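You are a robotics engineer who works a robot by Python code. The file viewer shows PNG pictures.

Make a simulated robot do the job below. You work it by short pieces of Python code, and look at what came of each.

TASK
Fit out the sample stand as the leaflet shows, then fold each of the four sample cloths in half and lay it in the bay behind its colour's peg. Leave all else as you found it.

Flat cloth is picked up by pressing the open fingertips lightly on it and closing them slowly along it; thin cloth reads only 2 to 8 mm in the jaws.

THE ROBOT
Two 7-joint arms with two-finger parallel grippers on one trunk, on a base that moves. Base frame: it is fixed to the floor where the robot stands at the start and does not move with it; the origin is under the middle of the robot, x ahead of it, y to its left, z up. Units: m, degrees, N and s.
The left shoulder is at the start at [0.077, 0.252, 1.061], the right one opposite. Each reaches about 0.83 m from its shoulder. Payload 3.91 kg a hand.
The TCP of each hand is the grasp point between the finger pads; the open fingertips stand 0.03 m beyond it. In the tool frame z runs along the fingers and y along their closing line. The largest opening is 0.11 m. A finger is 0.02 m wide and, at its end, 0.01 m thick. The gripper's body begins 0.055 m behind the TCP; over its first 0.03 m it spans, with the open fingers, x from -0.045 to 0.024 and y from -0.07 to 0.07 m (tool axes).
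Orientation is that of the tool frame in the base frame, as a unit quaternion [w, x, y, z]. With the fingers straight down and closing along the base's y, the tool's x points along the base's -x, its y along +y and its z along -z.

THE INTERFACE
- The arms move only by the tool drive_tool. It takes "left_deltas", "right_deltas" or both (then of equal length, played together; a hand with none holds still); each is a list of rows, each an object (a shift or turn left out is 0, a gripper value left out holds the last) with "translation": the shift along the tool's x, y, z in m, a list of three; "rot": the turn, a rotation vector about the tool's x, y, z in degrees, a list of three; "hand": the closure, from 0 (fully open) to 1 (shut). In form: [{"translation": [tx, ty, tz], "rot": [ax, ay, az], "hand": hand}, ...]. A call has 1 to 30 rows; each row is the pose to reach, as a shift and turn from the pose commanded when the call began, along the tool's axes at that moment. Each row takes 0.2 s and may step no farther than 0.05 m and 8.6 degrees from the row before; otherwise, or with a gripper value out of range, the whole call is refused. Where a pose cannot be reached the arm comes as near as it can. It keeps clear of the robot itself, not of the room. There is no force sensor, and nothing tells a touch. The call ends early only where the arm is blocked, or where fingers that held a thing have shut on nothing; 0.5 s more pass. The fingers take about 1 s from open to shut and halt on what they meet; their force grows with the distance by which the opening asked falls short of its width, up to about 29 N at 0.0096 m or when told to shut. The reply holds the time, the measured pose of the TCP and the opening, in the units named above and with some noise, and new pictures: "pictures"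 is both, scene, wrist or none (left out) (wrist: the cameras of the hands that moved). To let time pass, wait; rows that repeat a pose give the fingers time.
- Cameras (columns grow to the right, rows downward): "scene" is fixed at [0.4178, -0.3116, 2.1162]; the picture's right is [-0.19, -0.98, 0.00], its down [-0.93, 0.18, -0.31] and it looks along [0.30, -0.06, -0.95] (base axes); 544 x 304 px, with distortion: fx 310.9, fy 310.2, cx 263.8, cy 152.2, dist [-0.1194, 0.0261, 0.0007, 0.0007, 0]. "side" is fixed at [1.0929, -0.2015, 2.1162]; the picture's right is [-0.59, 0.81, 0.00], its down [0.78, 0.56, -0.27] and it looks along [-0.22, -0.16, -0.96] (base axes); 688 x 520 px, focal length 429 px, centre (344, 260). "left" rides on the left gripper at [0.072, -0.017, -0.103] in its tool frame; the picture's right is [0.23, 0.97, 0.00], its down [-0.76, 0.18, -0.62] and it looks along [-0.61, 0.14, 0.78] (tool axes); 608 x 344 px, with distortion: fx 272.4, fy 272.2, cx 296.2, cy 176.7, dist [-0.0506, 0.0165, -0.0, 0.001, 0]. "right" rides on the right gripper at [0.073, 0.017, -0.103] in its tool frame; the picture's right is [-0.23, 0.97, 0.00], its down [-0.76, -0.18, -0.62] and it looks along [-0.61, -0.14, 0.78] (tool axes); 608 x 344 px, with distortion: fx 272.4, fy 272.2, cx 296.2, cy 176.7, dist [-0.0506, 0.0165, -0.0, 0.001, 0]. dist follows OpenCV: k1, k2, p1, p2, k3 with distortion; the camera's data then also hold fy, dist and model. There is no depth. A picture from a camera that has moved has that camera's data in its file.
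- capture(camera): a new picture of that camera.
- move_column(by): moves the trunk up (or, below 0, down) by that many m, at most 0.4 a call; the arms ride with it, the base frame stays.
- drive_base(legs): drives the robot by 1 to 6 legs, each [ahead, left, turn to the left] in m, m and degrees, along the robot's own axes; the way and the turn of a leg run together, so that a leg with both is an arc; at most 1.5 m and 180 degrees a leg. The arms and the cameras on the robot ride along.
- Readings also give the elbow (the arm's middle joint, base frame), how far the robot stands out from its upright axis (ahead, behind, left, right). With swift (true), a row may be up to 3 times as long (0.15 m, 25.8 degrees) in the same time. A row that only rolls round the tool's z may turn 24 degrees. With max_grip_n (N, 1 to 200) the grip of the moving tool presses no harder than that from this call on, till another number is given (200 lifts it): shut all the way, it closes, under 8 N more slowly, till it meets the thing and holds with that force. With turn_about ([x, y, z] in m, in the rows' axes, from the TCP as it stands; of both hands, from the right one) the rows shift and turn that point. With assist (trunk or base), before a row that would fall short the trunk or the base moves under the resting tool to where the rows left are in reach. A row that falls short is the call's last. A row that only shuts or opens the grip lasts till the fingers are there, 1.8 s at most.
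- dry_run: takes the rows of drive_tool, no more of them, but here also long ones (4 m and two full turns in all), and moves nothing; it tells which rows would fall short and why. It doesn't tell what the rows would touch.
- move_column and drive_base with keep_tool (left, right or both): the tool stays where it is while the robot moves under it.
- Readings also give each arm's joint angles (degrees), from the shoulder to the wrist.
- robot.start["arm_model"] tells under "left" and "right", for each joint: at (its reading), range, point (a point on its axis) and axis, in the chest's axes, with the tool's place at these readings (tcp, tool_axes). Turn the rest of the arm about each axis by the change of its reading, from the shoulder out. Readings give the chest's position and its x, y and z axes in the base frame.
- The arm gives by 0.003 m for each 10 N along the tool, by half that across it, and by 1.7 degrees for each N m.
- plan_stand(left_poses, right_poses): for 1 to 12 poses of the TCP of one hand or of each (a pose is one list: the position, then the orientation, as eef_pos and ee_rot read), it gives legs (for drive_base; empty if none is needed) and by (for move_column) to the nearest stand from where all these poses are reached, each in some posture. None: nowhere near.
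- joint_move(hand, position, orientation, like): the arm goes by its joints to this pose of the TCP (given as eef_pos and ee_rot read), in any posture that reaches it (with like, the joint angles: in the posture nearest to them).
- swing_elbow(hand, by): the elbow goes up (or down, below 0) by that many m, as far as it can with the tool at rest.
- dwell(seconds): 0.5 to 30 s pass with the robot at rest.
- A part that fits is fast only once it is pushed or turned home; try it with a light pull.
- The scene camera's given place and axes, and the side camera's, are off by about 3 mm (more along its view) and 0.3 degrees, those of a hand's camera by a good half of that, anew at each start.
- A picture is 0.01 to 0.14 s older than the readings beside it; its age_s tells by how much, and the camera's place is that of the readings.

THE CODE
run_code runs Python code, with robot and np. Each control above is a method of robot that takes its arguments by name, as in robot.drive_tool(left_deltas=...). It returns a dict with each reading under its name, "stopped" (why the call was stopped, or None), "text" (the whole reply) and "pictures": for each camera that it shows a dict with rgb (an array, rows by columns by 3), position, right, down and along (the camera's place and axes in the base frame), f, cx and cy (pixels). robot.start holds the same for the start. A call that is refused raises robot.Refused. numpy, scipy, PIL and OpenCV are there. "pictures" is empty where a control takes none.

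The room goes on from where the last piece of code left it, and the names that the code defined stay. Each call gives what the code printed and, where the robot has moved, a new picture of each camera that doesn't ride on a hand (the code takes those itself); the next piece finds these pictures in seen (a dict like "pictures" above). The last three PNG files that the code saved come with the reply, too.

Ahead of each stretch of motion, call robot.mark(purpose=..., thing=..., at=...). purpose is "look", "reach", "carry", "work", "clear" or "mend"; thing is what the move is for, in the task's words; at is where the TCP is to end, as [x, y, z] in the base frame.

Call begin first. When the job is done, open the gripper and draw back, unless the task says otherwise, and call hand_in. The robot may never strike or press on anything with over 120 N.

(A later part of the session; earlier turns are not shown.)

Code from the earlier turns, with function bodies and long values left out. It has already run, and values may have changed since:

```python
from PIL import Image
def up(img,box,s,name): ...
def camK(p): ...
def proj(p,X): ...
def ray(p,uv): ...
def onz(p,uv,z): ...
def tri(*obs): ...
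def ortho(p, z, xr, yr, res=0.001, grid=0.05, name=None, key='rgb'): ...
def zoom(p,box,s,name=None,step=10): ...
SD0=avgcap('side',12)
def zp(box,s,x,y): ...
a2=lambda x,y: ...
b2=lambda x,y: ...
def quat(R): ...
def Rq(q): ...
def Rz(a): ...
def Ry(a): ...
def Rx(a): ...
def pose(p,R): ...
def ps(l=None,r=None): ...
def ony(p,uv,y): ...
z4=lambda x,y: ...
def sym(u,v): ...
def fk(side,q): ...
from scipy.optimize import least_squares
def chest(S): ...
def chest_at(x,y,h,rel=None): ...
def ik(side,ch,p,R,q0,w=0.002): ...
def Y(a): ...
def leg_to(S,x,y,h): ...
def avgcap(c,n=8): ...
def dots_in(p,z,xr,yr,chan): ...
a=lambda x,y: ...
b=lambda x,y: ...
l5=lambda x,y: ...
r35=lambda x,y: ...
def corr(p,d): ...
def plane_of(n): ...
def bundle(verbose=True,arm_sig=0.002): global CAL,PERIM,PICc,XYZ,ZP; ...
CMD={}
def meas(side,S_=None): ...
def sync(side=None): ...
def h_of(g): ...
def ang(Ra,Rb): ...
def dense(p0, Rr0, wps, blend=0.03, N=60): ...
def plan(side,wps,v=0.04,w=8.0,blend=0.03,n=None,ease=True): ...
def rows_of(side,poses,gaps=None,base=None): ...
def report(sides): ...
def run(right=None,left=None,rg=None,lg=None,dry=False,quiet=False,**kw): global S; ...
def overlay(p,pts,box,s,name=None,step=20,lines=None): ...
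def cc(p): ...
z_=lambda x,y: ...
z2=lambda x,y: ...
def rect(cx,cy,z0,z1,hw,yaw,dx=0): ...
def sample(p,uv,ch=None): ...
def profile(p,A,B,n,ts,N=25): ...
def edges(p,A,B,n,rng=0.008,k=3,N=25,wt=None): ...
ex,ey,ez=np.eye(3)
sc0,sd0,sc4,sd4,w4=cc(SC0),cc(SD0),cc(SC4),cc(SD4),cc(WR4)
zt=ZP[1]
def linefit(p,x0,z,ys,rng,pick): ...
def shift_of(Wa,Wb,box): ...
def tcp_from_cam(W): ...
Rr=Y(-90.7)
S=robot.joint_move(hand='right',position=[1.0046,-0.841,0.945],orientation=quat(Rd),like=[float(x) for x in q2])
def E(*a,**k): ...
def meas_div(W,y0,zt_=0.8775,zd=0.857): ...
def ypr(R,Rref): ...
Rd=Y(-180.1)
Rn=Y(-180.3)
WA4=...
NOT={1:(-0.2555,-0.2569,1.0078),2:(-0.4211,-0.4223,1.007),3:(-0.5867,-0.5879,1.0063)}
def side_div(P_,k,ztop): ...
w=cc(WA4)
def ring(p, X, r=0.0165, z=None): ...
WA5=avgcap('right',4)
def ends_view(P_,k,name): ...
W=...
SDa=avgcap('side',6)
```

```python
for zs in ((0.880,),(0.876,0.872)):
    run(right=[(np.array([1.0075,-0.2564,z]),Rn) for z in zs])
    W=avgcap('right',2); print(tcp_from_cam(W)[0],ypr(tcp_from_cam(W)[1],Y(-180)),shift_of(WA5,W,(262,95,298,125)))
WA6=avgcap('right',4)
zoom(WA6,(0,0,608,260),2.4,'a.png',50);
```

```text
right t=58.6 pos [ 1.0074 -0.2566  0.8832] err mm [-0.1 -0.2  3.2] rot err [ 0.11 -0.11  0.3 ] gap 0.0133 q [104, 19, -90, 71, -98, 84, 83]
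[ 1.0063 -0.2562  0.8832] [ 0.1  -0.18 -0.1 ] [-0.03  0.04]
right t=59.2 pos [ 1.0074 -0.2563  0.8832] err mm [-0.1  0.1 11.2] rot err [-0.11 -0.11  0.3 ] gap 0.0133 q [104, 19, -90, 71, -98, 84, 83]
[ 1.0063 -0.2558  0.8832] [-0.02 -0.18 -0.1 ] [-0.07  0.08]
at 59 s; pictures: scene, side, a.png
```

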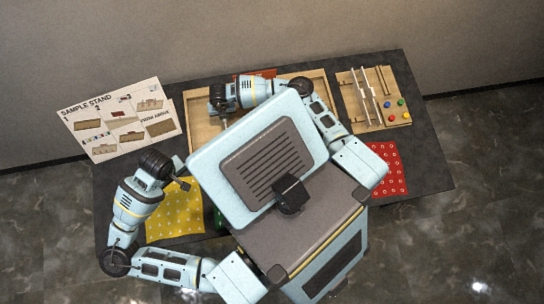

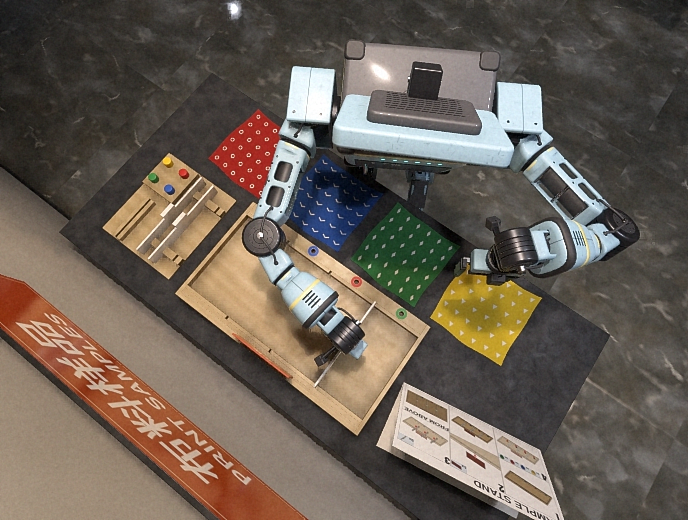

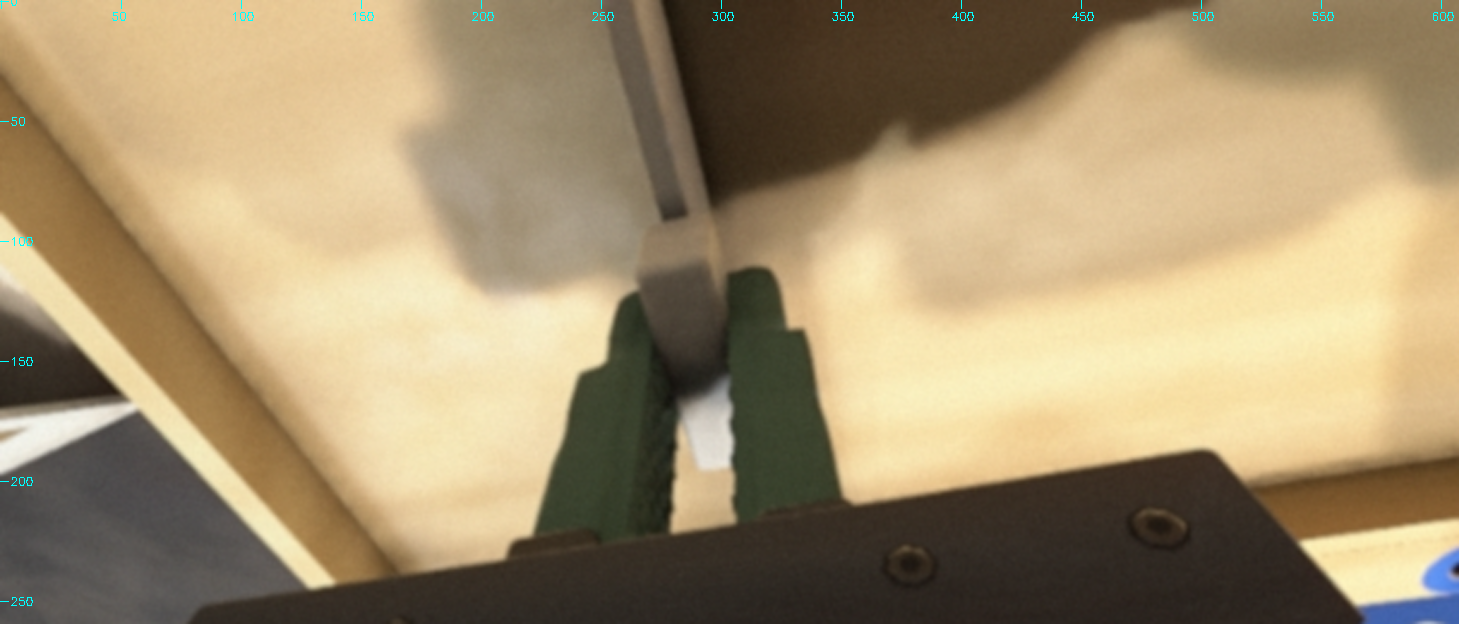

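```python
run(right=[(np.array([1.0075,-0.2564,z]),Rn) for z in (0.877,0.882,0.8848)])
W=avgcap('right',2); print(tcp_from_cam(W)[0],ypr(tcp_from_cam(W)[1],Y(-180)),shift_of(WA5,W,(262,95,298,125)))
```

```text
right t=60.0 pos [ 1.0073 -0.2563  0.8833] err mm [-0.2  0.1 -1.5] rot err [-0.   -0.11  0.3 ] gap 0.0133 q [105, 19, -90, 72, -98, 84, 83]
[ 1.0062 -0.2558  0.8833] [ 0.04 -0.19 -0.08] [-0.09  0.11]
at 60 s; pictures: scene, side
```

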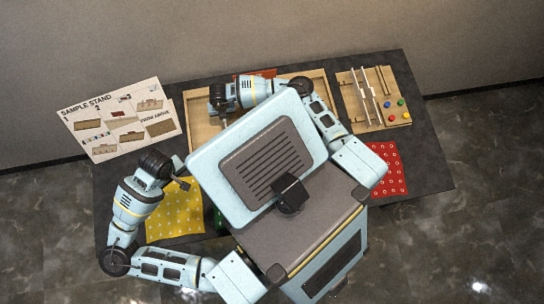

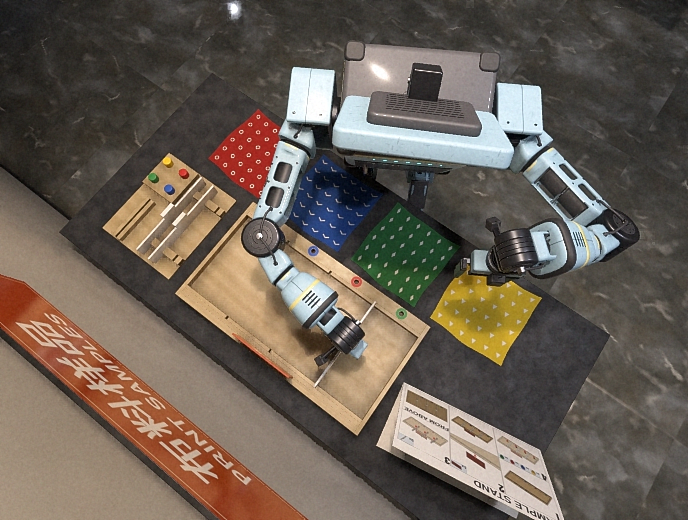

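```python
robot.mark(purpose='clear',thing='first divider',at=[1.0075,-0.2564,0.95])
run(right=[(np.array([1.0075,-0.2564,0.8836]),Rn)],rg=0.032)
robot.mark(purpose='reach',thing='sign board',at=[1.176,-0.424,0.903])
pa=plan('right',[([1.0075,-0.2564,0.93],Rn),([1.03,-0.28,0.98],Y(-165)),([1.175,-0.4235,0.985],Rr),([1.175,-0.4235,0.965],Rr)],v=0.04,blend=0.03)
r=run(right=pa,dry=True)
if 'every row' in r['text']:
    run(right=pa)
    WS=avgcap('right',4); w=cc(WS); print(tcp_from_cam(WS)[0],ypr(tcp_from_cam(WS)[1],Y(-90)))
    for y in (-0.38,-0.41,-0.44,-0.47,-0.5): print(y,E(w,[1.175,y-0.005,0.918],[1.175,y+0.005,0.918],ex,0.007,k=3))
    print(E(w,[1.174,-0.5225,0.918],[1.176,-0.5225,0.918],ey,0.012,k=2))
    zoom(WS,(140,0,460,240),4,'a.png',20)
```

```text
right t=60.6 pos [ 1.0075 -0.2564  0.884 ] err mm [0.  0.  0.4] rot err [-0.   -0.23 -0.16] gap 0.0322 q [105, 19, -90, 72, -98, 84, 84]
14 rows: every row is in reach
right t=64.3 pos [ 1.1749 -0.4233  0.9645] err mm [-0.1  0.2 -0.5] rot err [0.24 0.08 0.21] gap 0.0322 q [112, 35, -87, 55, -92, 90, -39]
[ 1.1738 -0.4238  0.9643] [ 0.37  0.25 -0.58]
-0.38 [(-5.69, -4.41), (-3.94, -5.92), (0.44, -9.84)]
-0.41 [(-5.6, -3.3), (-3.76, -3.94), (1.75, 2.45)]
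-0.44 [(-3.76, -4.38), (0.52, 4.06), (3.5, -2.77)]
-0.47 [(-3.85, -4.91), (0.44, 6.6), (3.68, -2.29)]
-0.5 [(-3.76, -7.6), (0.26, 8.33), (3.5, 0.88)]
[(6.45, 0.37), (11.7, 3.07)]
at 64 s; pictures: scene, side, a.png
```

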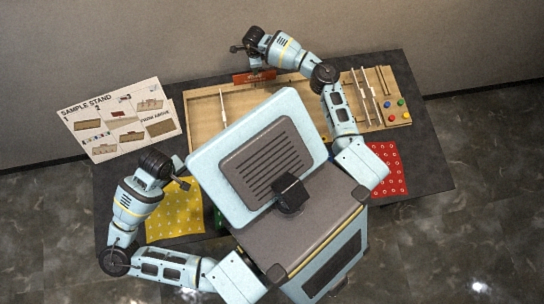

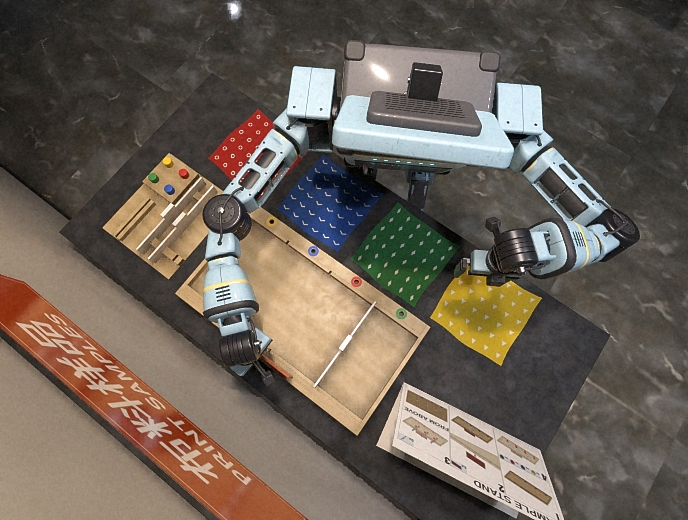

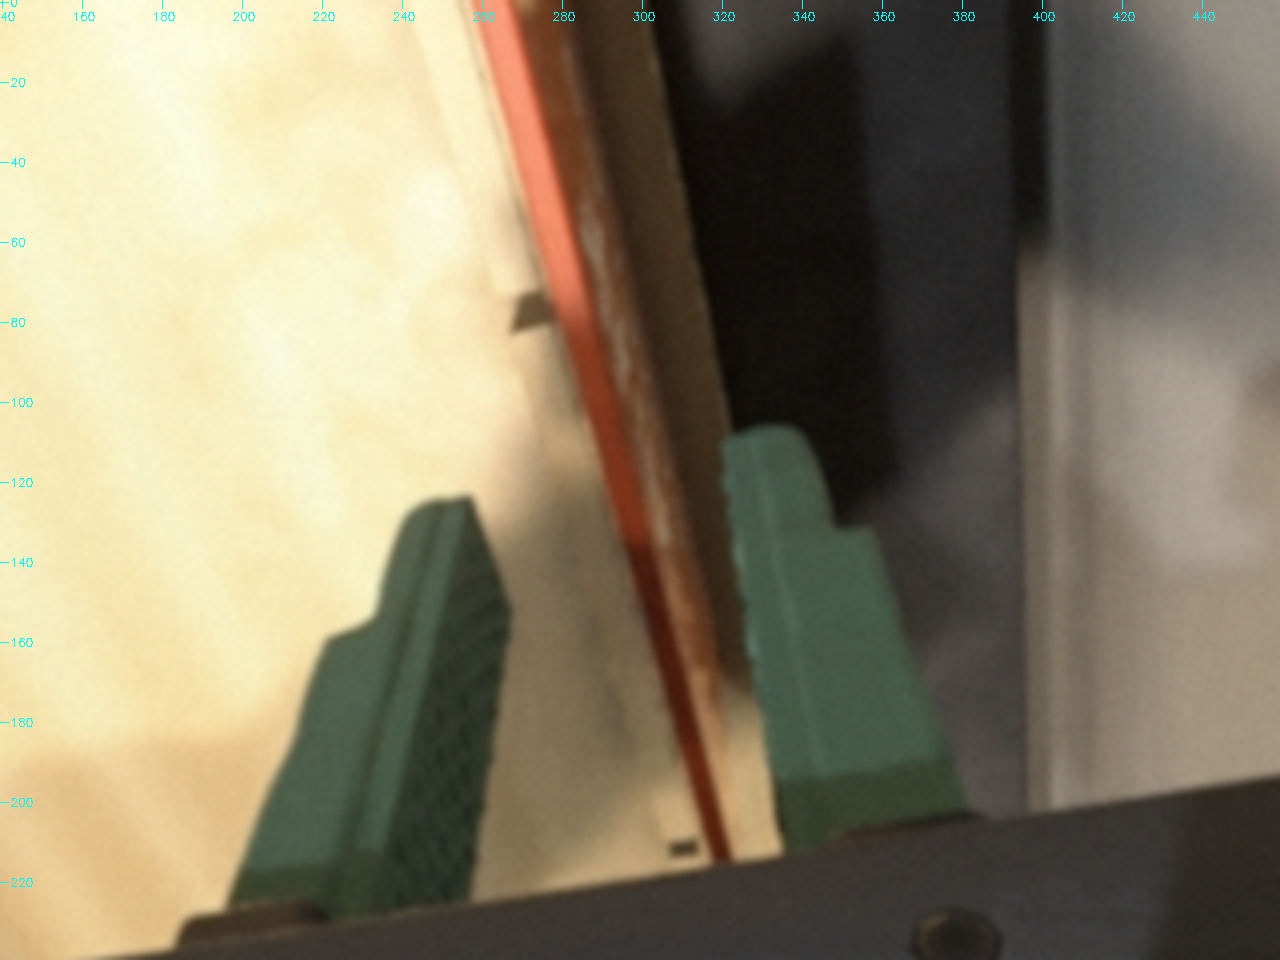

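```python
Rs=Ry(-0.15)@Y(-90.15)
run(right=plan('right',[([1.1754,-0.4235,0.903],Rs)],v=0.03),rg=[0.03,0.026,0.022,0.02])
Wb=avgcap('right',2); print(tcp_from_cam(Wb)[0],ypr(tcp_from_cam(Wb)[1],Y(-90)))
run(right=[CMD['right']],rg=0.0)
W1=avgcap('right',3); print(tcp_from_cam(W1)[0],ypr(tcp_from_cam(W1)[1],Y(-90)))
robot.mark(purpose='work',thing='sign board',at=[1.1754,-0.4235,0.9045])
p_=CMD['right'][0]+[0,0,0.0016]
run(right=[(p_,Rs)])
W2=avgcap('right',3); print(tcp_from_cam(W2)[0],ypr(tcp_from_cam(W2)[1],Y(-90)),shift_of(W1,W2,(270,20,296,110)), shift_of(W1,W2,(240,70,258,110)))
```

```text
right t=65.7 pos [ 1.1751 -0.4238  0.9026] err mm [-0.3 -0.3 -0.4] rot err [-0.24 -0.09  0.15] gap 0.0194 q [106, 34, -88, 54, -94, 84, -40]
[ 1.1737 -0.4241  0.9025] [-0.03 -0.14 -0.09]
right t=66.3 pos [ 1.175  -0.4238  0.9027] err mm [-0.4 -0.3 -0.3] rot err [-0.24 -0.09  0.15] gap 0.0043 q [106, 34, -88, 54, -94, 84, -40]
[ 1.1738 -0.424   0.9026] [-0.03 -0.12 -0.1 ]
right t=67.0 pos [ 1.175  -0.4239  0.9039] err mm [-0.4 -0.4 -0.7] rot err [-0.24 -0.09  0.15] gap 0.0043 q [107, 34, -88, 54, -94, 85, -40]
[ 1.1738 -0.424   0.9037] [-0.02 -0.12 -0.09] [0.05 0.  ] [ 0.18 -0.55]
at 67 s; pictures: scene, side
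```

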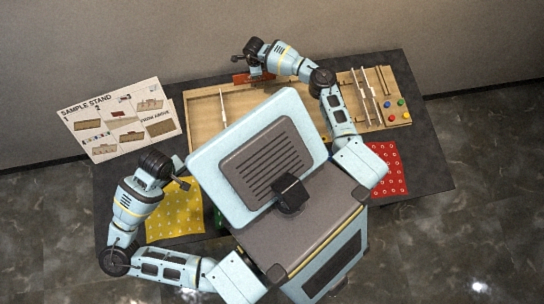

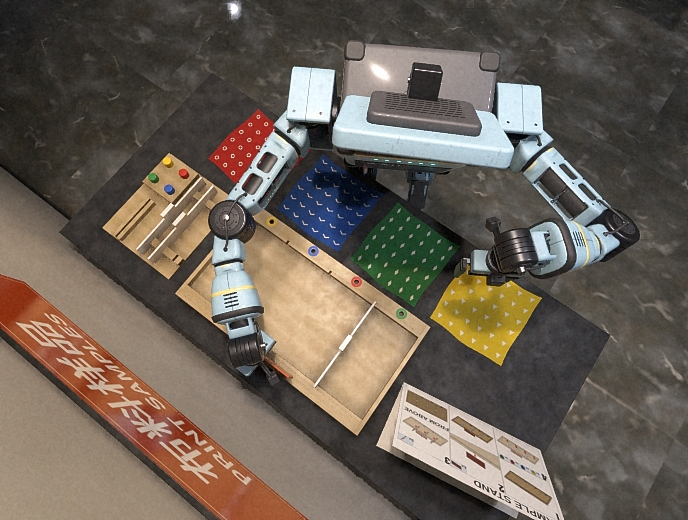

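```python
robot.mark(purpose='mend',thing='sign board',at=[1.1754,-0.4235,0.9026])
run(right=[(np.array([1.1754,-0.4235,z]),Rs) for z in (0.912,0.926,0.94,0.948)])
W=avgcap('right',3); print(tcp_from_cam(W)[0],ypr(tcp_from_cam(W)[1],Y(-90)))
w=cc(W)
for y0,y1 in ((-0.385,-0.40),(-0.42,-0.44),(-0.445,-0.455)):
    print(y0,'hand slot',E(w,[1.174,y0,zt],[1.174,y1,zt],ex,0.006,k=3),'rear',E(w,[1.19,y0,zt],[1.19,y1,zt],ex,0.006,k=1))
SC7=avgcap('scene',10); sc7=cc(SC7)
print('sign ends scene',E(sc7,[1.173,-0.3228,0.865],[1.173,-0.3228,0.95],ey,0.012,k=1),E(sc7,[1.172,-0.5228,0.87],[1.172,-0.5228,0.94],ey,0.012,k=1))
zoom(SC7,(222,58,286,92),20,'a.png',5); zoom(W,(220,0,340,130),7,'b.png',10);
```

```text
right t=68.1 pos [ 1.1755 -0.424   0.9478] err mm [ 0.1 -0.5 -0.2] rot err [-0.24 -0.09  0.15] gap 0.0043 q [110, 34, -87, 55, -94, 89, -39]
[ 1.1742 -0.4242  0.9476] [-0.06 -0.13 -0.1 ]
-0.385 hand slot [(-3.38, -1.91), (1.28, -5.1), (2.85, 5.07)] rear [(0.45, -3.74)]
-0.42 hand slot [(-5.7, 1.27), (1.2, -4.3), (2.85, 4.06)] rear [(0.45, -3.19)]
-0.445 hand slot [(-3.6, -1.43), (1.05, -2.86), (2.78, 2.91)] rear [(0.15, -2.81)]
sign ends scene [(-0.6, -1.7)] [(0.15, 0.4)]
at 68 s; pictures: scene, side, a.png, b.png
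```

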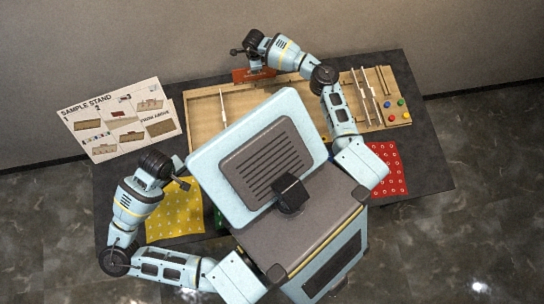

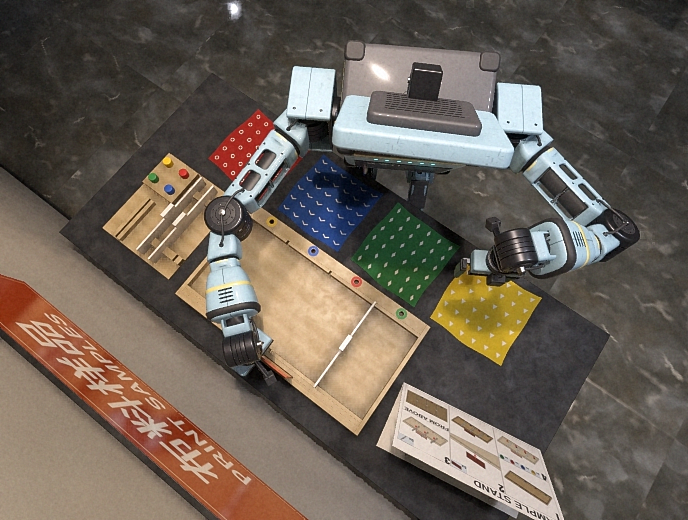

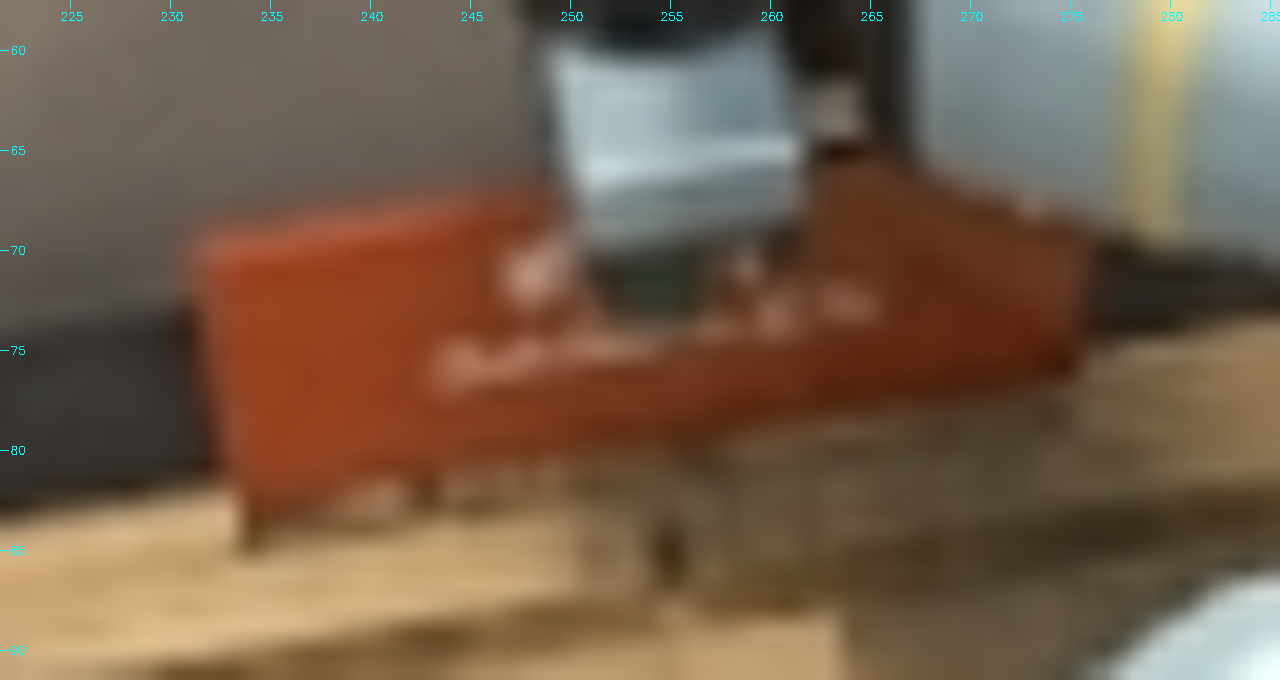

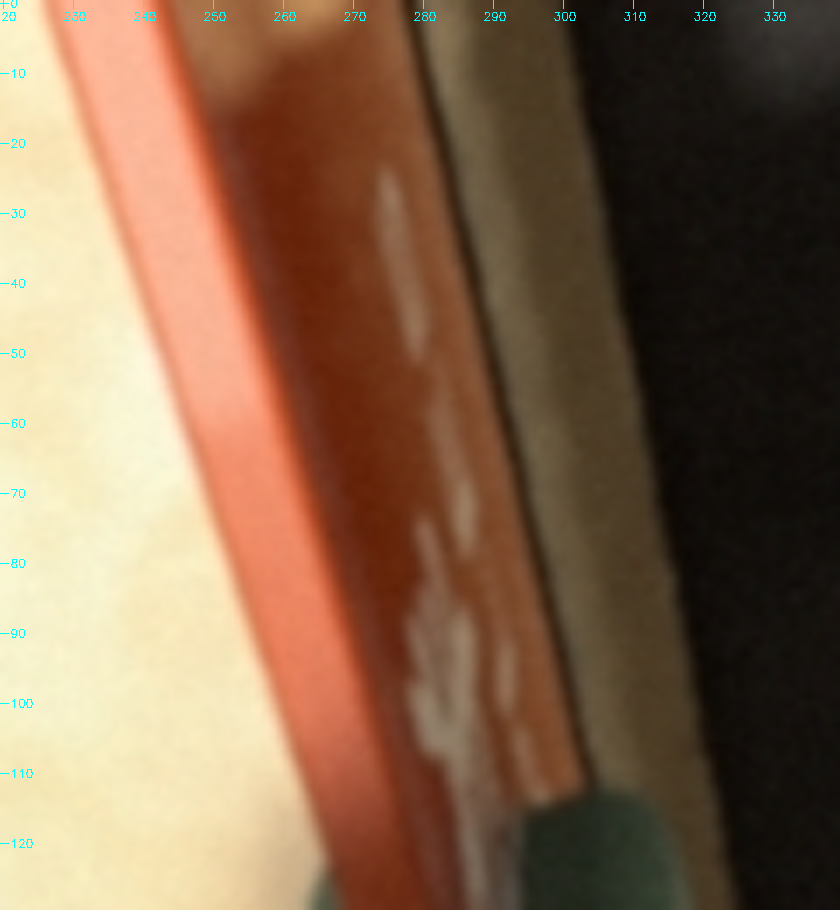

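```python
robot.mark(purpose='work',thing='sign board',at=[1.1752,-0.4233,0.9026])
X=lambda z:(np.array([1.1752,-0.4233,z]),Rs)
run(right=[X(z) for z in (0.941,0.934,0.928,0.922)])
if meas('right')[0][2]<0.923:
    run(right=[X(z) for z in (0.914,0.907,0.901,0.896,0.891,0.8875)])
    W3=avgcap('right',3); print(tcp_from_cam(W3)[0],ypr(tcp_from_cam(W3)[1],Y(-90)),shift_of(W1,W3,(270,20,296,110)), shift_of(W1,W3,(240,70,258,110)))
    run(right=[X(z) for z in (0.892,0.897,0.900)])
    W4=avgcap('right',3); print(tcp_from_cam(W4)[0],ypr(tcp_from_cam(W4)[1],Y(-90)),shift_of(W1,W4,(270,20,296,110)), shift_of(W1,W4,(240,70,258,110)))
```

```text
right t=69.2 pos [ 1.1758 -0.4238  0.9215] err mm [ 0.6 -0.5 -0.5] rot err [-0.24 -0.09  0.15] gap 0.0043 q [108, 34, -87, 54, -94, 86, -40]
right t=70.7 pos [ 1.1747 -0.4236  0.9025] err mm [-0.5 -0.3 15. ] rot err [-0.16 -0.34 -0.01] gap 0.0043 q [106, 33, -87, 52, -95, 84, -40]
[ 1.1736 -0.4238  0.9024] [-0.02 -0.4  -0.1 ] [-0.07  0.09] [-0.26  0.06]
right t=71.4 pos [ 1.1751 -0.4236  0.9025] err mm [-0.1 -0.3  2.5] rot err [-0.08 -0.09  0.15] gap 0.0043 q [106, 34, -87, 53, -95, 85, -40]
[ 1.1739 -0.4237  0.9024] [-0.01 -0.16 -0.1 ] [-0.08  0.08] [-0.14  0.46]
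at 71 s; pictures: scene, side
```

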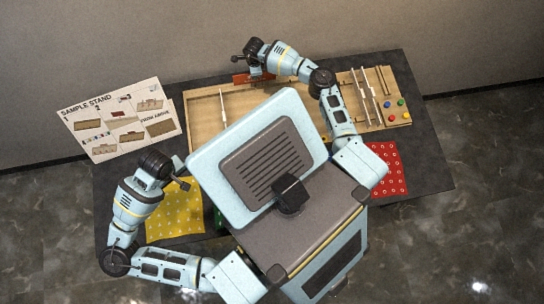

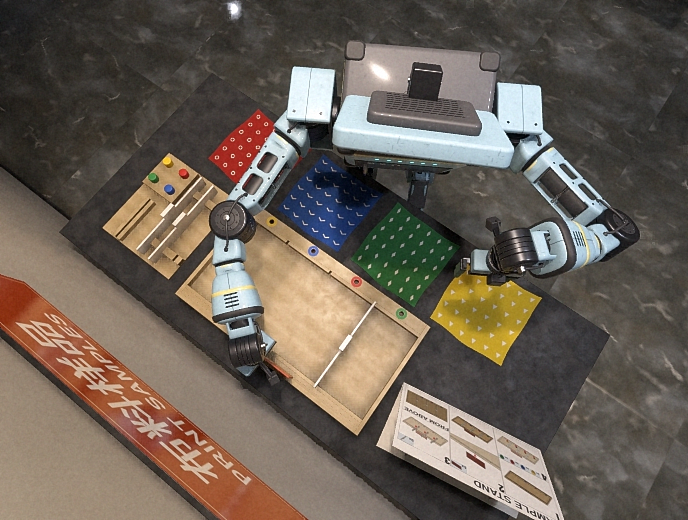

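```python
run(right=[X(0.9028),X(0.9044)])
W5=avgcap('right',3); print(tcp_from_cam(W5)[0],ypr(tcp_from_cam(W5)[1],Y(-90)),shift_of(W4,W5,(270,20,296,110)), shift_of(W4,W5,(240,70,258,110)))
```

```text
right t=72.2 pos [ 1.175  -0.4234  0.9049] err mm [-0.2 -0.1  0.5] rot err [-0.16 -0.17  0.15] gap 0.0043 q [106, 34, -87, 54, -95, 85, -40]
[ 1.1738 -0.4235  0.9047] [-0.03 -0.15 -0.07] [ 0.11 -0.06] [ 0.6  -0.96]
at 72 s; pictures: scene, side
```

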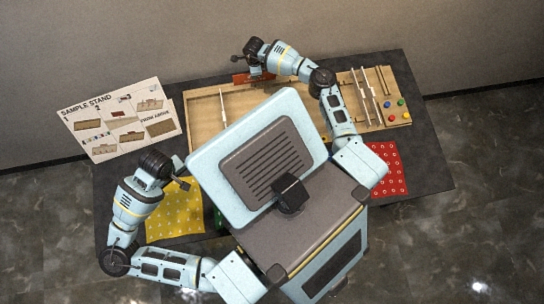

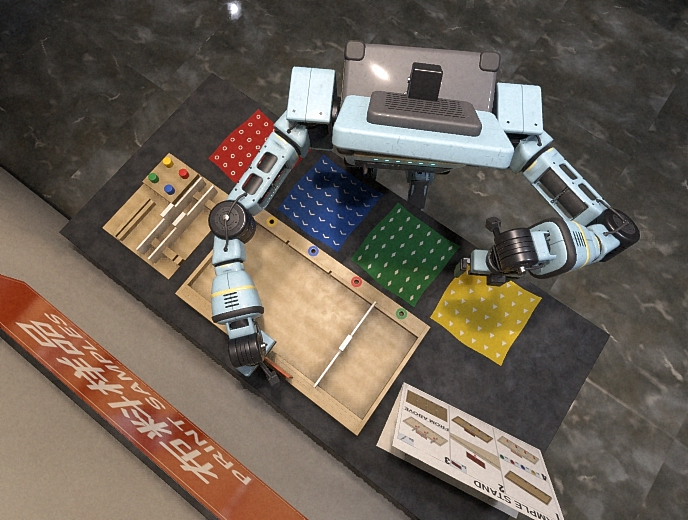

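```python
robot.mark(purpose='work',thing='sign board',at=[1.1752,-0.4233,0.9025])
run(right=[X(0.8995)])
robot.mark(purpose='clear',thing='sign board',at=[1.1752,-0.4233,0.98])
run(right=[X(0.8995)],rg=0.032)
p_,R_=meas('right'); CMD['right']=(np.array([1.1752,-0.4233,p_[2]+0.0003]),Rs)
robot.mark(purpose='reach',thing='second divider',at=[1.006,-0.891,0.884])
pa=plan('right',[([1.1752,-0.4233,0.985],Rs),([1.006,-0.8912,0.985],Rd),([1.006,-0.8912,0.94],Rd)],v=0.043,blend=0.03)
r=run(right=pa,dry=True)
if 'every row' in r['text']:
    run(right=pa,rg=0.034)
    WB=avgcap('right',5); meas_div(WB,-0.891); print(ypr(tcp_from_cam(WB)[1],Y(-180)))
    zoom(WB,(200,0,600,230),3.5,'a.png',20)
    pb=plan('right',[([1.006,-0.891,0.885],Rd),([1.006,-0.891,0.95],Rd),([1.005,-0.422,0.95],Rd),([1.005,-0.422,0.885],Rd)],v=0.05,blend=0.01)
    run(right=pb,dry=True)
```

```text
right t=72.6 pos [ 1.1751 -0.4234  0.9025] err mm [-0.1 -0.1  3. ] rot err [-0.08 -0.09 -0.01] gap 0.0043 q [106, 34, -87, 53, -95, 85, -40]
right t=73.4 pos [ 1.1749 -0.4232  0.8997] err mm [-0.3  0.1  0.2] rot err [-0.08 -0.26  0.15] gap 0.0324 q [106, 34, -87, 53, -95, 84, -40]
16 rows: every row is in reach
right t=77.7 pos [ 1.0069 -0.8906  0.9394] err mm [ 0.9  0.6 -0.6] rot err [-0.23 -0.11 -0.01] gap 0.0324 q [111, 110, -93, 101, -90, 83, 21]
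tab y [(-5.78, 14.06), (7.84, -8.2)] [(-7.7, 12.53), (-5.91, -3.76), (7.7, 6.52)]
tab x [(-0.13, 4.44)] [(-0.25, 4.77)] [(-1.56, 0.98), (0.62, 1.57)]
0.885 [(-1.88, 5.33), (4.58, -7.42)]
0.91 [(-1.88, 5.99), (4.05, -3.1)]
0.94 [(-2.17, 9.25), (4.28, -8.47)]
1.04 [(-2.17, 5.67), (3.75, -4.86)]
1.05 [(-2.17, 7.81), (3.68, -6.96)]
tcp [ 1.0055 -0.8904  0.9392]
[-0.12 -0.1  -0.12]
14 rows: every row is in reach
at 78 s; pictures: scene, side, a.png
```

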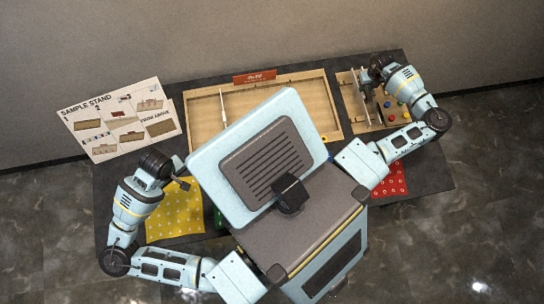

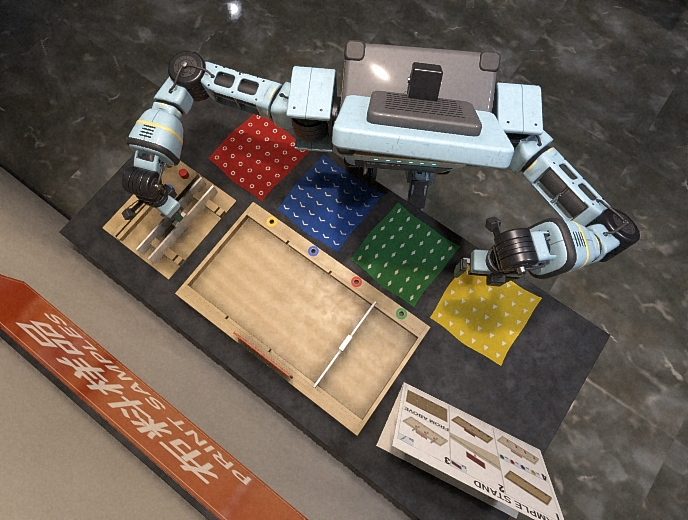

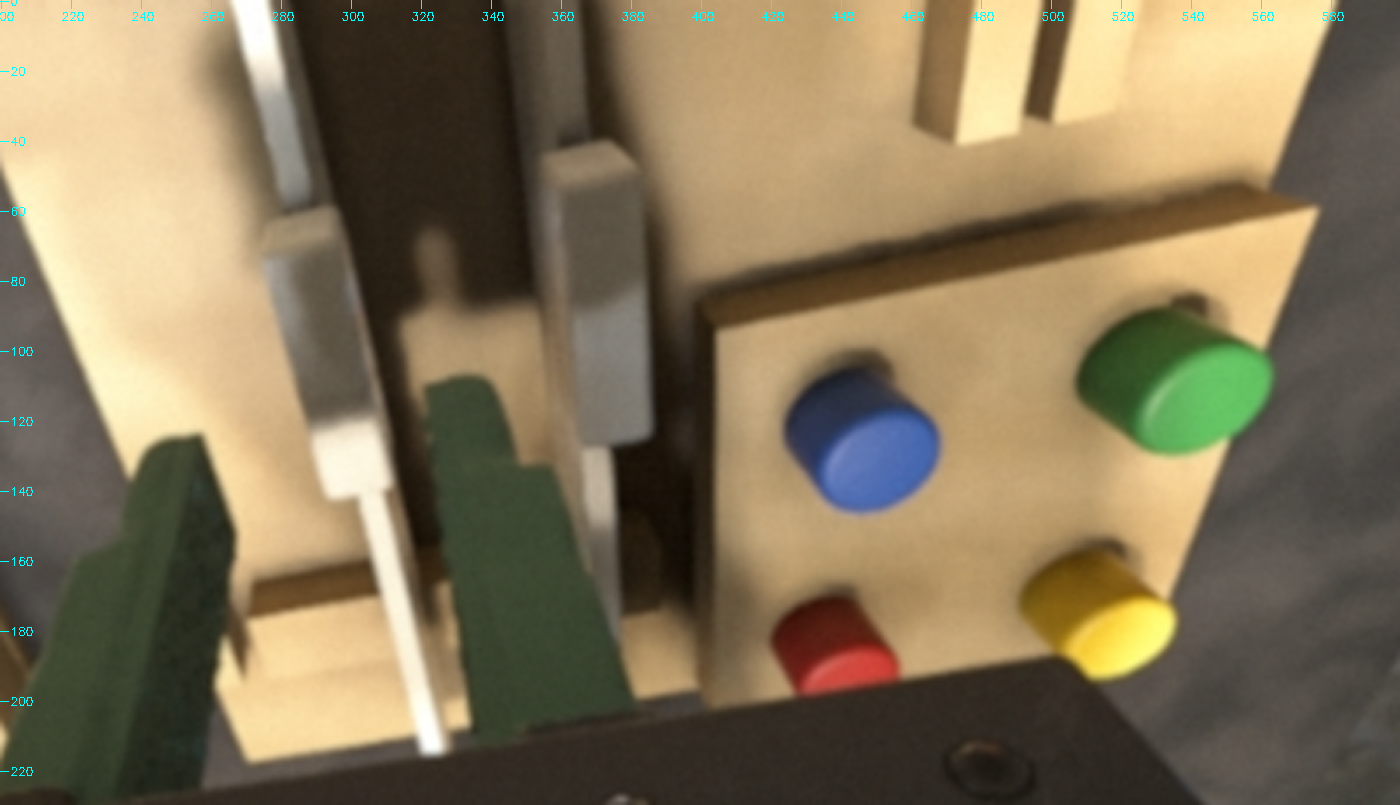

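```python
run(right=plan('right',[([1.0051,-0.8918,0.884],Rd)],v=0.03))
run(right=[CMD['right']],rg=0.0)
WB2=avgcap('right',3); print(tcp_from_cam(WB2)[0],ypr(tcp_from_cam(WB2)[1],Y(-180)))
robot.mark(purpose='carry',thing='second divider',at=[1.0067,-0.422,0.884])
pb=plan('right',[([1.0051,-0.8918,0.91],Rd),([1.0051,-0.8918,0.95],Rd),([1.0062,-0.4225,0.95],Rn),([1.0062,-0.4225,0.92],Rn)],v=0.04,blend=0.022)
if S['right_finger_gap']>0.01:
    run(right=pb)
    WB3=avgcap('right',4); SDa=avgcap('side',8); print(tcp_from_cam(WB3)[0],ypr(tcp_from_cam(WB3)[1],Y(-180)))
    side_div(SDa,2,tcp_from_cam(WB3)[0][2]-0.0265); ends_view(SDa,2,'a.png')
```

```text
right t=78.7 pos [ 1.0058 -0.8913  0.8833] err mm [ 0.7  0.5 -0.7] rot err [-0.23  0.   -0.01] gap 0.0324 q [110, 108, -102, 99, -91, 73, 21]
right t=79.5 pos [ 1.0058 -0.8912  0.8834] err mm [ 0.7  0.6 -0.6] rot err [-0.23 -0.11 -0.01] gap 0.0135 q [110, 108, -102, 99, -91, 73, 21]
[ 1.0045 -0.8907  0.8835] [-0.12 -0.11 -0.15]
right t=82.9 pos [ 1.0065 -0.4218  0.9195] err mm [ 0.3  0.7 -0.5] rot err [-0.   -0.23  0.07] gap 0.0135 q [109, 48, -93, 103, -95, 85, 85]
[ 1.0054 -0.4217  0.9196] [ 0.02 -0.24 -0.24]
  x 0.862 [(-2.8, 6.4), (3.8, -7.99), (7.5, 2.09)]
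  x 0.885 [(-6.4, -1.64), (-2.7, 6.74), (3.7, -7.24)]
  x 1.1 [(-7.0, -1.44), (-3.4, 9.46), (2.6, -6.67)]
  x 1.13 [(-3.5, 9.9), (2.6, -7.95), (6.5, 1.86)]
  ends [(1.05, 2.74), (4.81, -0.9)] [(-0.79, -8.22), (2.71, 1.35)]
at 83 s; pictures: scene, side, a.png
```

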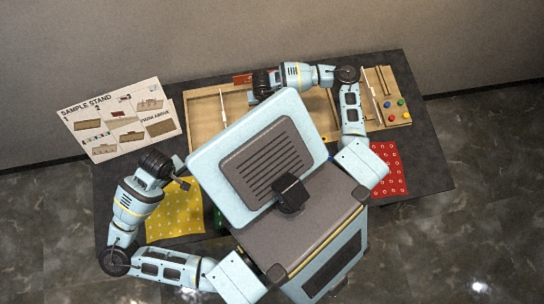

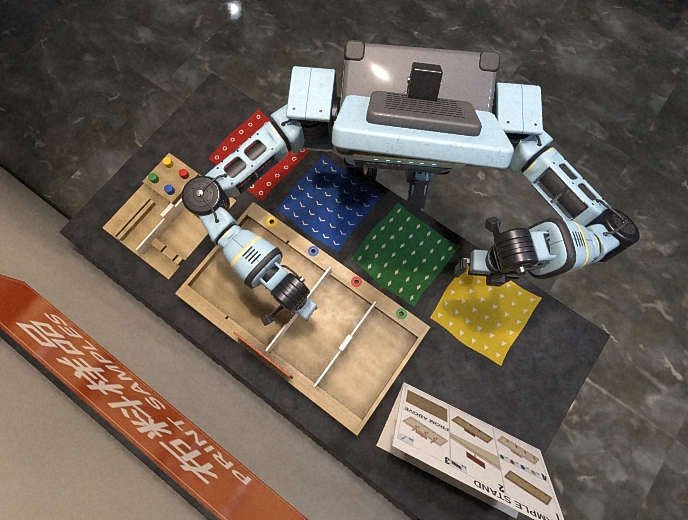

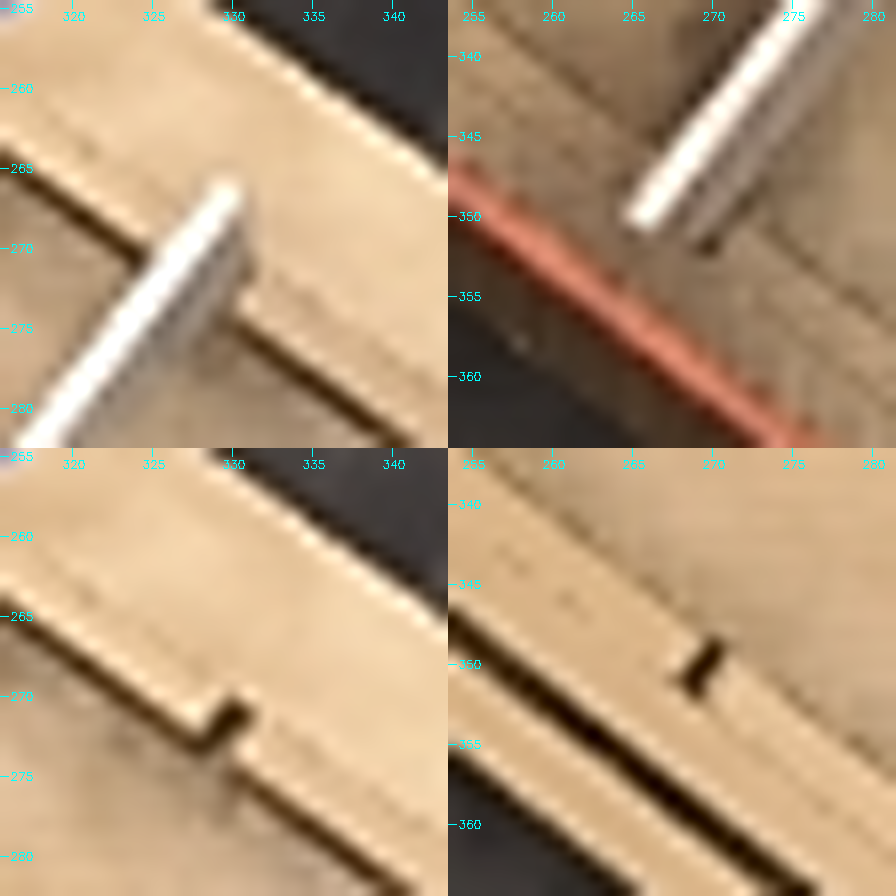

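```python
robot.mark(purpose='work',thing='second divider',at=[1.0062,-0.4225,0.883])
Rn2=Y(-180.12); X=lambda z:(np.array([1.0062,-0.4225,z]),Rn2)
run(right=[X(z) for z in (0.917,0.912,0.907)])
W=avgcap('right',2); print(tcp_from_cam(W)[0],ypr(tcp_from_cam(W)[1],Y(-180)),shift_of(WB3,W,(262,95,298,125)))
if meas('right')[0][2]<0.908:
    run(right=[X(z) for z in (0.900,0.893,0.886,0.879,0.873,0.871)])
    W=avgcap('right',2); print(tcp_from_cam(W)[0],ypr(tcp_from_cam(W)[1],Y(-180)),shift_of(WB3,W,(262,95,298,125)))
    zs=meas('right')[0][2]
    if zs<0.886:
        run(right=[X(z) for z in (0.877,0.882,zs+0.0019,zs+0.0019)])
        W=avgcap('right',2); print(tcp_from_cam(W)[0],ypr(tcp_from_cam(W)[1],Y(-180)),shift_of(WB3,W,(262,95,298,125)))
```

```text
right t=83.8 pos [ 1.0063 -0.4219  0.9066] err mm [ 0.1  0.6 -0.4] rot err [-0.11 -0.23  0.01] gap 0.0135 q [108, 48, -93, 102, -96, 84, 85]
[ 1.0054 -0.4216  0.9064] [-0.04 -0.23 -0.18] [0.05 0.24]
right t=85.2 pos [ 1.0066 -0.4216  0.8833] err mm [ 0.4  0.9 12.3] rot err [ 0.11 -0.11  0.01] gap 0.0135 q [105, 48, -94, 101, -98, 81, 84]
[ 1.0054 -0.4212  0.883 ] [ 0.13 -0.17 -0.18] [0.29 0.43]
right t=86.2 pos [ 1.0065 -0.4221  0.8846] err mm [ 0.3  0.4 -0.6] rot err [-0.11 -0.23  0.01] gap 0.0135 q [106, 48, -93, 101, -98, 82, 85]
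[ 1.0053 -0.4217  0.8846] [-0.02 -0.24 -0.18] [0.24 0.36]
at 86 s; pictures: scene, side
```

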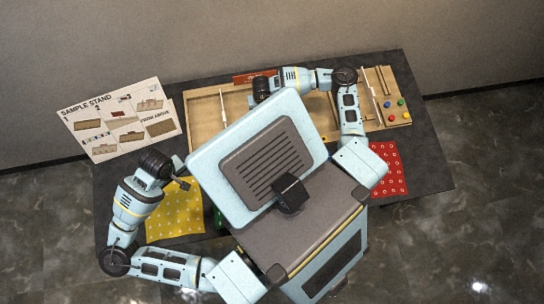

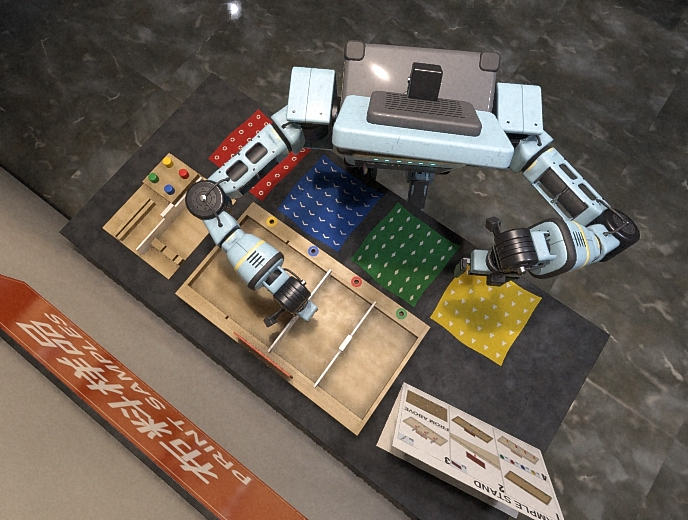

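```python
run(right=[X(0.8815)])
robot.mark(purpose='clear',thing='second divider',at=[1.0062,-0.4225,0.94])
run(right=[X(0.8815)],rg=0.033)
p_,R_=meas('right'); CMD['right']=(np.array([1.0062,-0.4225,p_[2]+0.0004]),Rn2)
robot.mark(purpose='reach',thing='third divider',at=[1.005,-0.9415,0.884])
pa=plan('right',[([1.0062,-0.4225,0.96],Rn2),([1.0047,-0.9418,0.96],Rd),([1.0047,-0.9418,0.93],Rd)],v=0.043,blend=0.028)
r=run(right=pa,dry=True)
if 'every row' in r['text']:
    run(right=pa)
    WC=avgcap('right',6); meas_div(WC,-0.941); print(ypr(tcp_from_cam(WC)[1],Y(-180)))
    zoom(WC,(200,0,600,230),3.5,'a.png',20)
    pb=plan('right',[([1.006,-0.941,0.885],Rd),([1.006,-0.941,0.95],Rd),([1.005,-0.587,0.95],Rd),([1.005,-0.587,0.87],Rd)],v=0.05,blend=0.01)
    run(right=pb,dry=True)
```

```text
right t=86.5 pos [ 1.0065 -0.422   0.883 ] err mm [0.3 0.5 1.5] rot err [-0.   -0.23  0.01] gap 0.0135 q [105, 48, -93, 101, -98, 82, 84]
right t=87.1 pos [ 1.0066 -0.4219  0.8812] err mm [ 0.4  0.6 -0.3] rot err [-0.   -0.11  0.01] gap 0.0335 q [105, 48, -94, 101, -98, 81, 84]
16 rows: every row is in reach
right t=91.6 pos [ 1.0046 -0.942   0.9293] err mm [-0.1 -0.2 -0.7] rot err [ 0.23 -0.   -0.01] gap 0.0335 q [113, 112, -96, 93, -90, 82, 11]
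tab y [(-7.84, 13.55), (-5.5, 8.39)] [(-7.84, 12.55), (-5.78, -3.94), (7.7, 12.27)]
tab x [(0.0, 4.66)] [(-0.25, 5.12)] [(-4.62, 1.01), (0.5, 1.04)]
0.885 [(-2.02, 0.7), (4.58, -1.18)]
0.91 [(-1.8, 7.38), (4.35, -5.16)]
0.94 [(-2.02, 8.45), (4.35, -7.79)]
1.04 [(-1.95, 3.55), (3.82, -3.11)]
1.05 [(-2.02, 7.56), (3.75, -7.82)]
tcp [ 1.0036 -0.9417  0.9292]
[ 0.23 -0.1  -0.17]
12 rows: every row is in reach
at 92 s; pictures: scene, side, a.png
```

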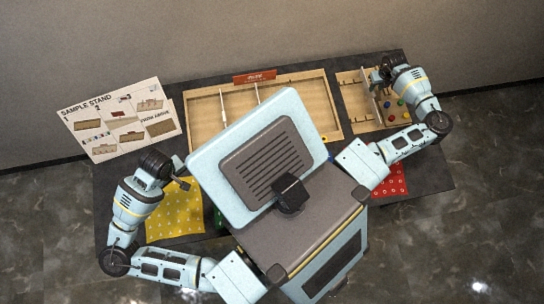

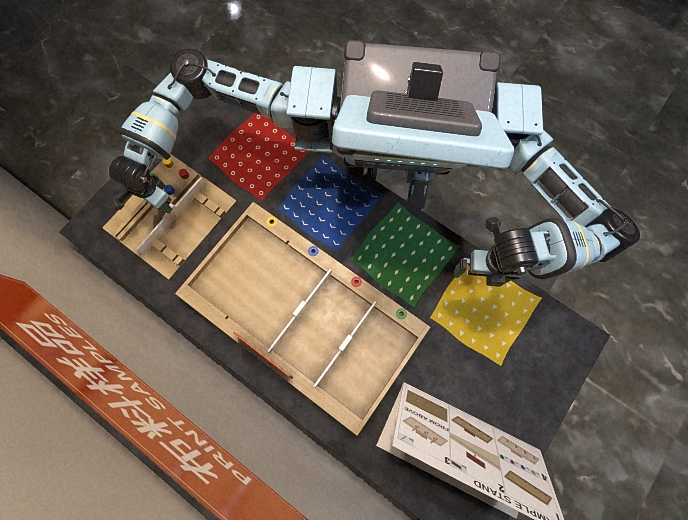

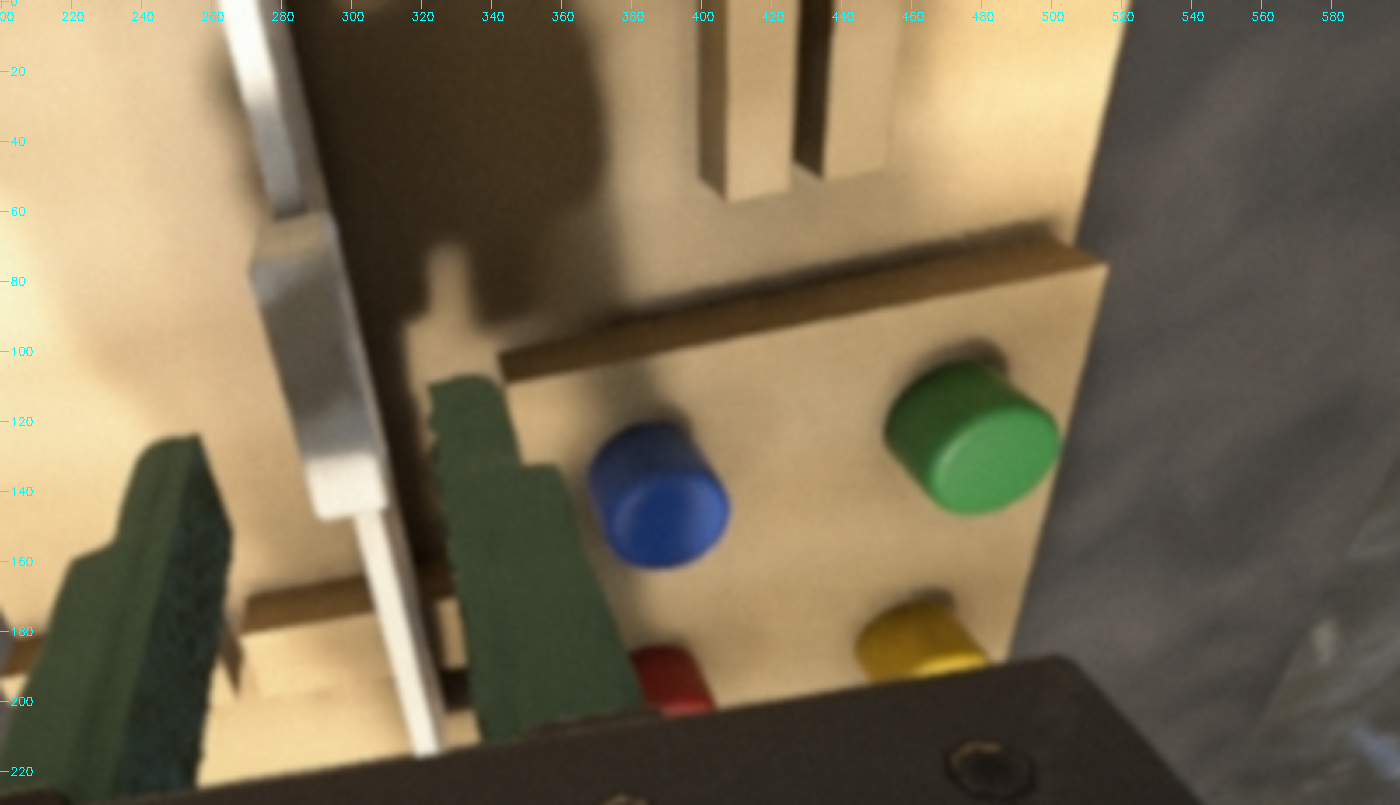

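```python
run(right=plan('right',[([1.0057,-0.9411,0.884],Rd)],v=0.03))
run(right=[CMD['right']],rg=0.0)
WC2=avgcap('right',3); print(tcp_from_cam(WC2)[0],ypr(tcp_from_cam(WC2)[1],Y(-180)))
robot.mark(purpose='carry',thing='third divider',at=[1.0057,-0.588,0.884])
pb=plan('right',[([1.0057,-0.9411,0.91],Rd),([1.0057,-0.9411,0.95],Rd),([1.0055,-0.588,0.95],Rn2),([1.0055,-0.588,0.92],Rn2)],v=0.04,blend=0.022)
if S['right_finger_gap']>0.01:
    run(right=pb)
    WC3=avgcap('right',4); SDa=avgcap('side',8); print(tcp_from_cam(WC3)[0],ypr(tcp_from_cam(WC3)[1],Y(-180)))
    side_div(SDa,3,tcp_from_cam(WC3)[0][2]-0.0265); ends_view(SDa,3,'a.png')
```

```text
right t=92.9 pos [ 1.0061 -0.9408  0.8831] err mm [ 0.4  0.3 -0.9] rot err [ 0.11 -0.11 -0.13] gap 0.0335 q [112, 110, -104, 91, -89, 74, 11]
right t=93.4 pos [ 1.0059 -0.9407  0.8843] err mm [0.2 0.4 0.3] rot err [ 0.11 -0.11 -0.13] gap 0.0133 q [112, 110, -103, 92, -89, 74, 12]
[ 1.0047 -0.9405  0.8843] [ 0.18 -0.13 -0.22]
right t=96.3 pos [ 1.006  -0.5877  0.9198] err mm [ 0.5  0.3 -0.2] rot err [-0.   -0.11 -0.11] gap 0.0133 q [110, 76, -95, 116, -95, 83, 71]
[ 1.0047 -0.5876  0.9196] [ 0.1  -0.1  -0.22]
  x 0.862 [(-3.1, 6.36), (3.4, -6.59), (7.2, 1.27)]
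  x 0.885 [(-6.9, -1.4), (-3.2, 6.04), (3.3, -6.31)]
  x 1.1 [(-7.5, -1.68), (-3.6, 11.05), (2.7, -6.39)]
  x 1.13 [(-7.3, -1.45), (-3.5, 8.6), (2.6, -6.26)]
  ends [(-3.76, -1.14), (0.17, 5.45)] [(-1.66, -5.01), (6.56, -1.11)]
at 96 s; pictures: scene, side, a.png
```

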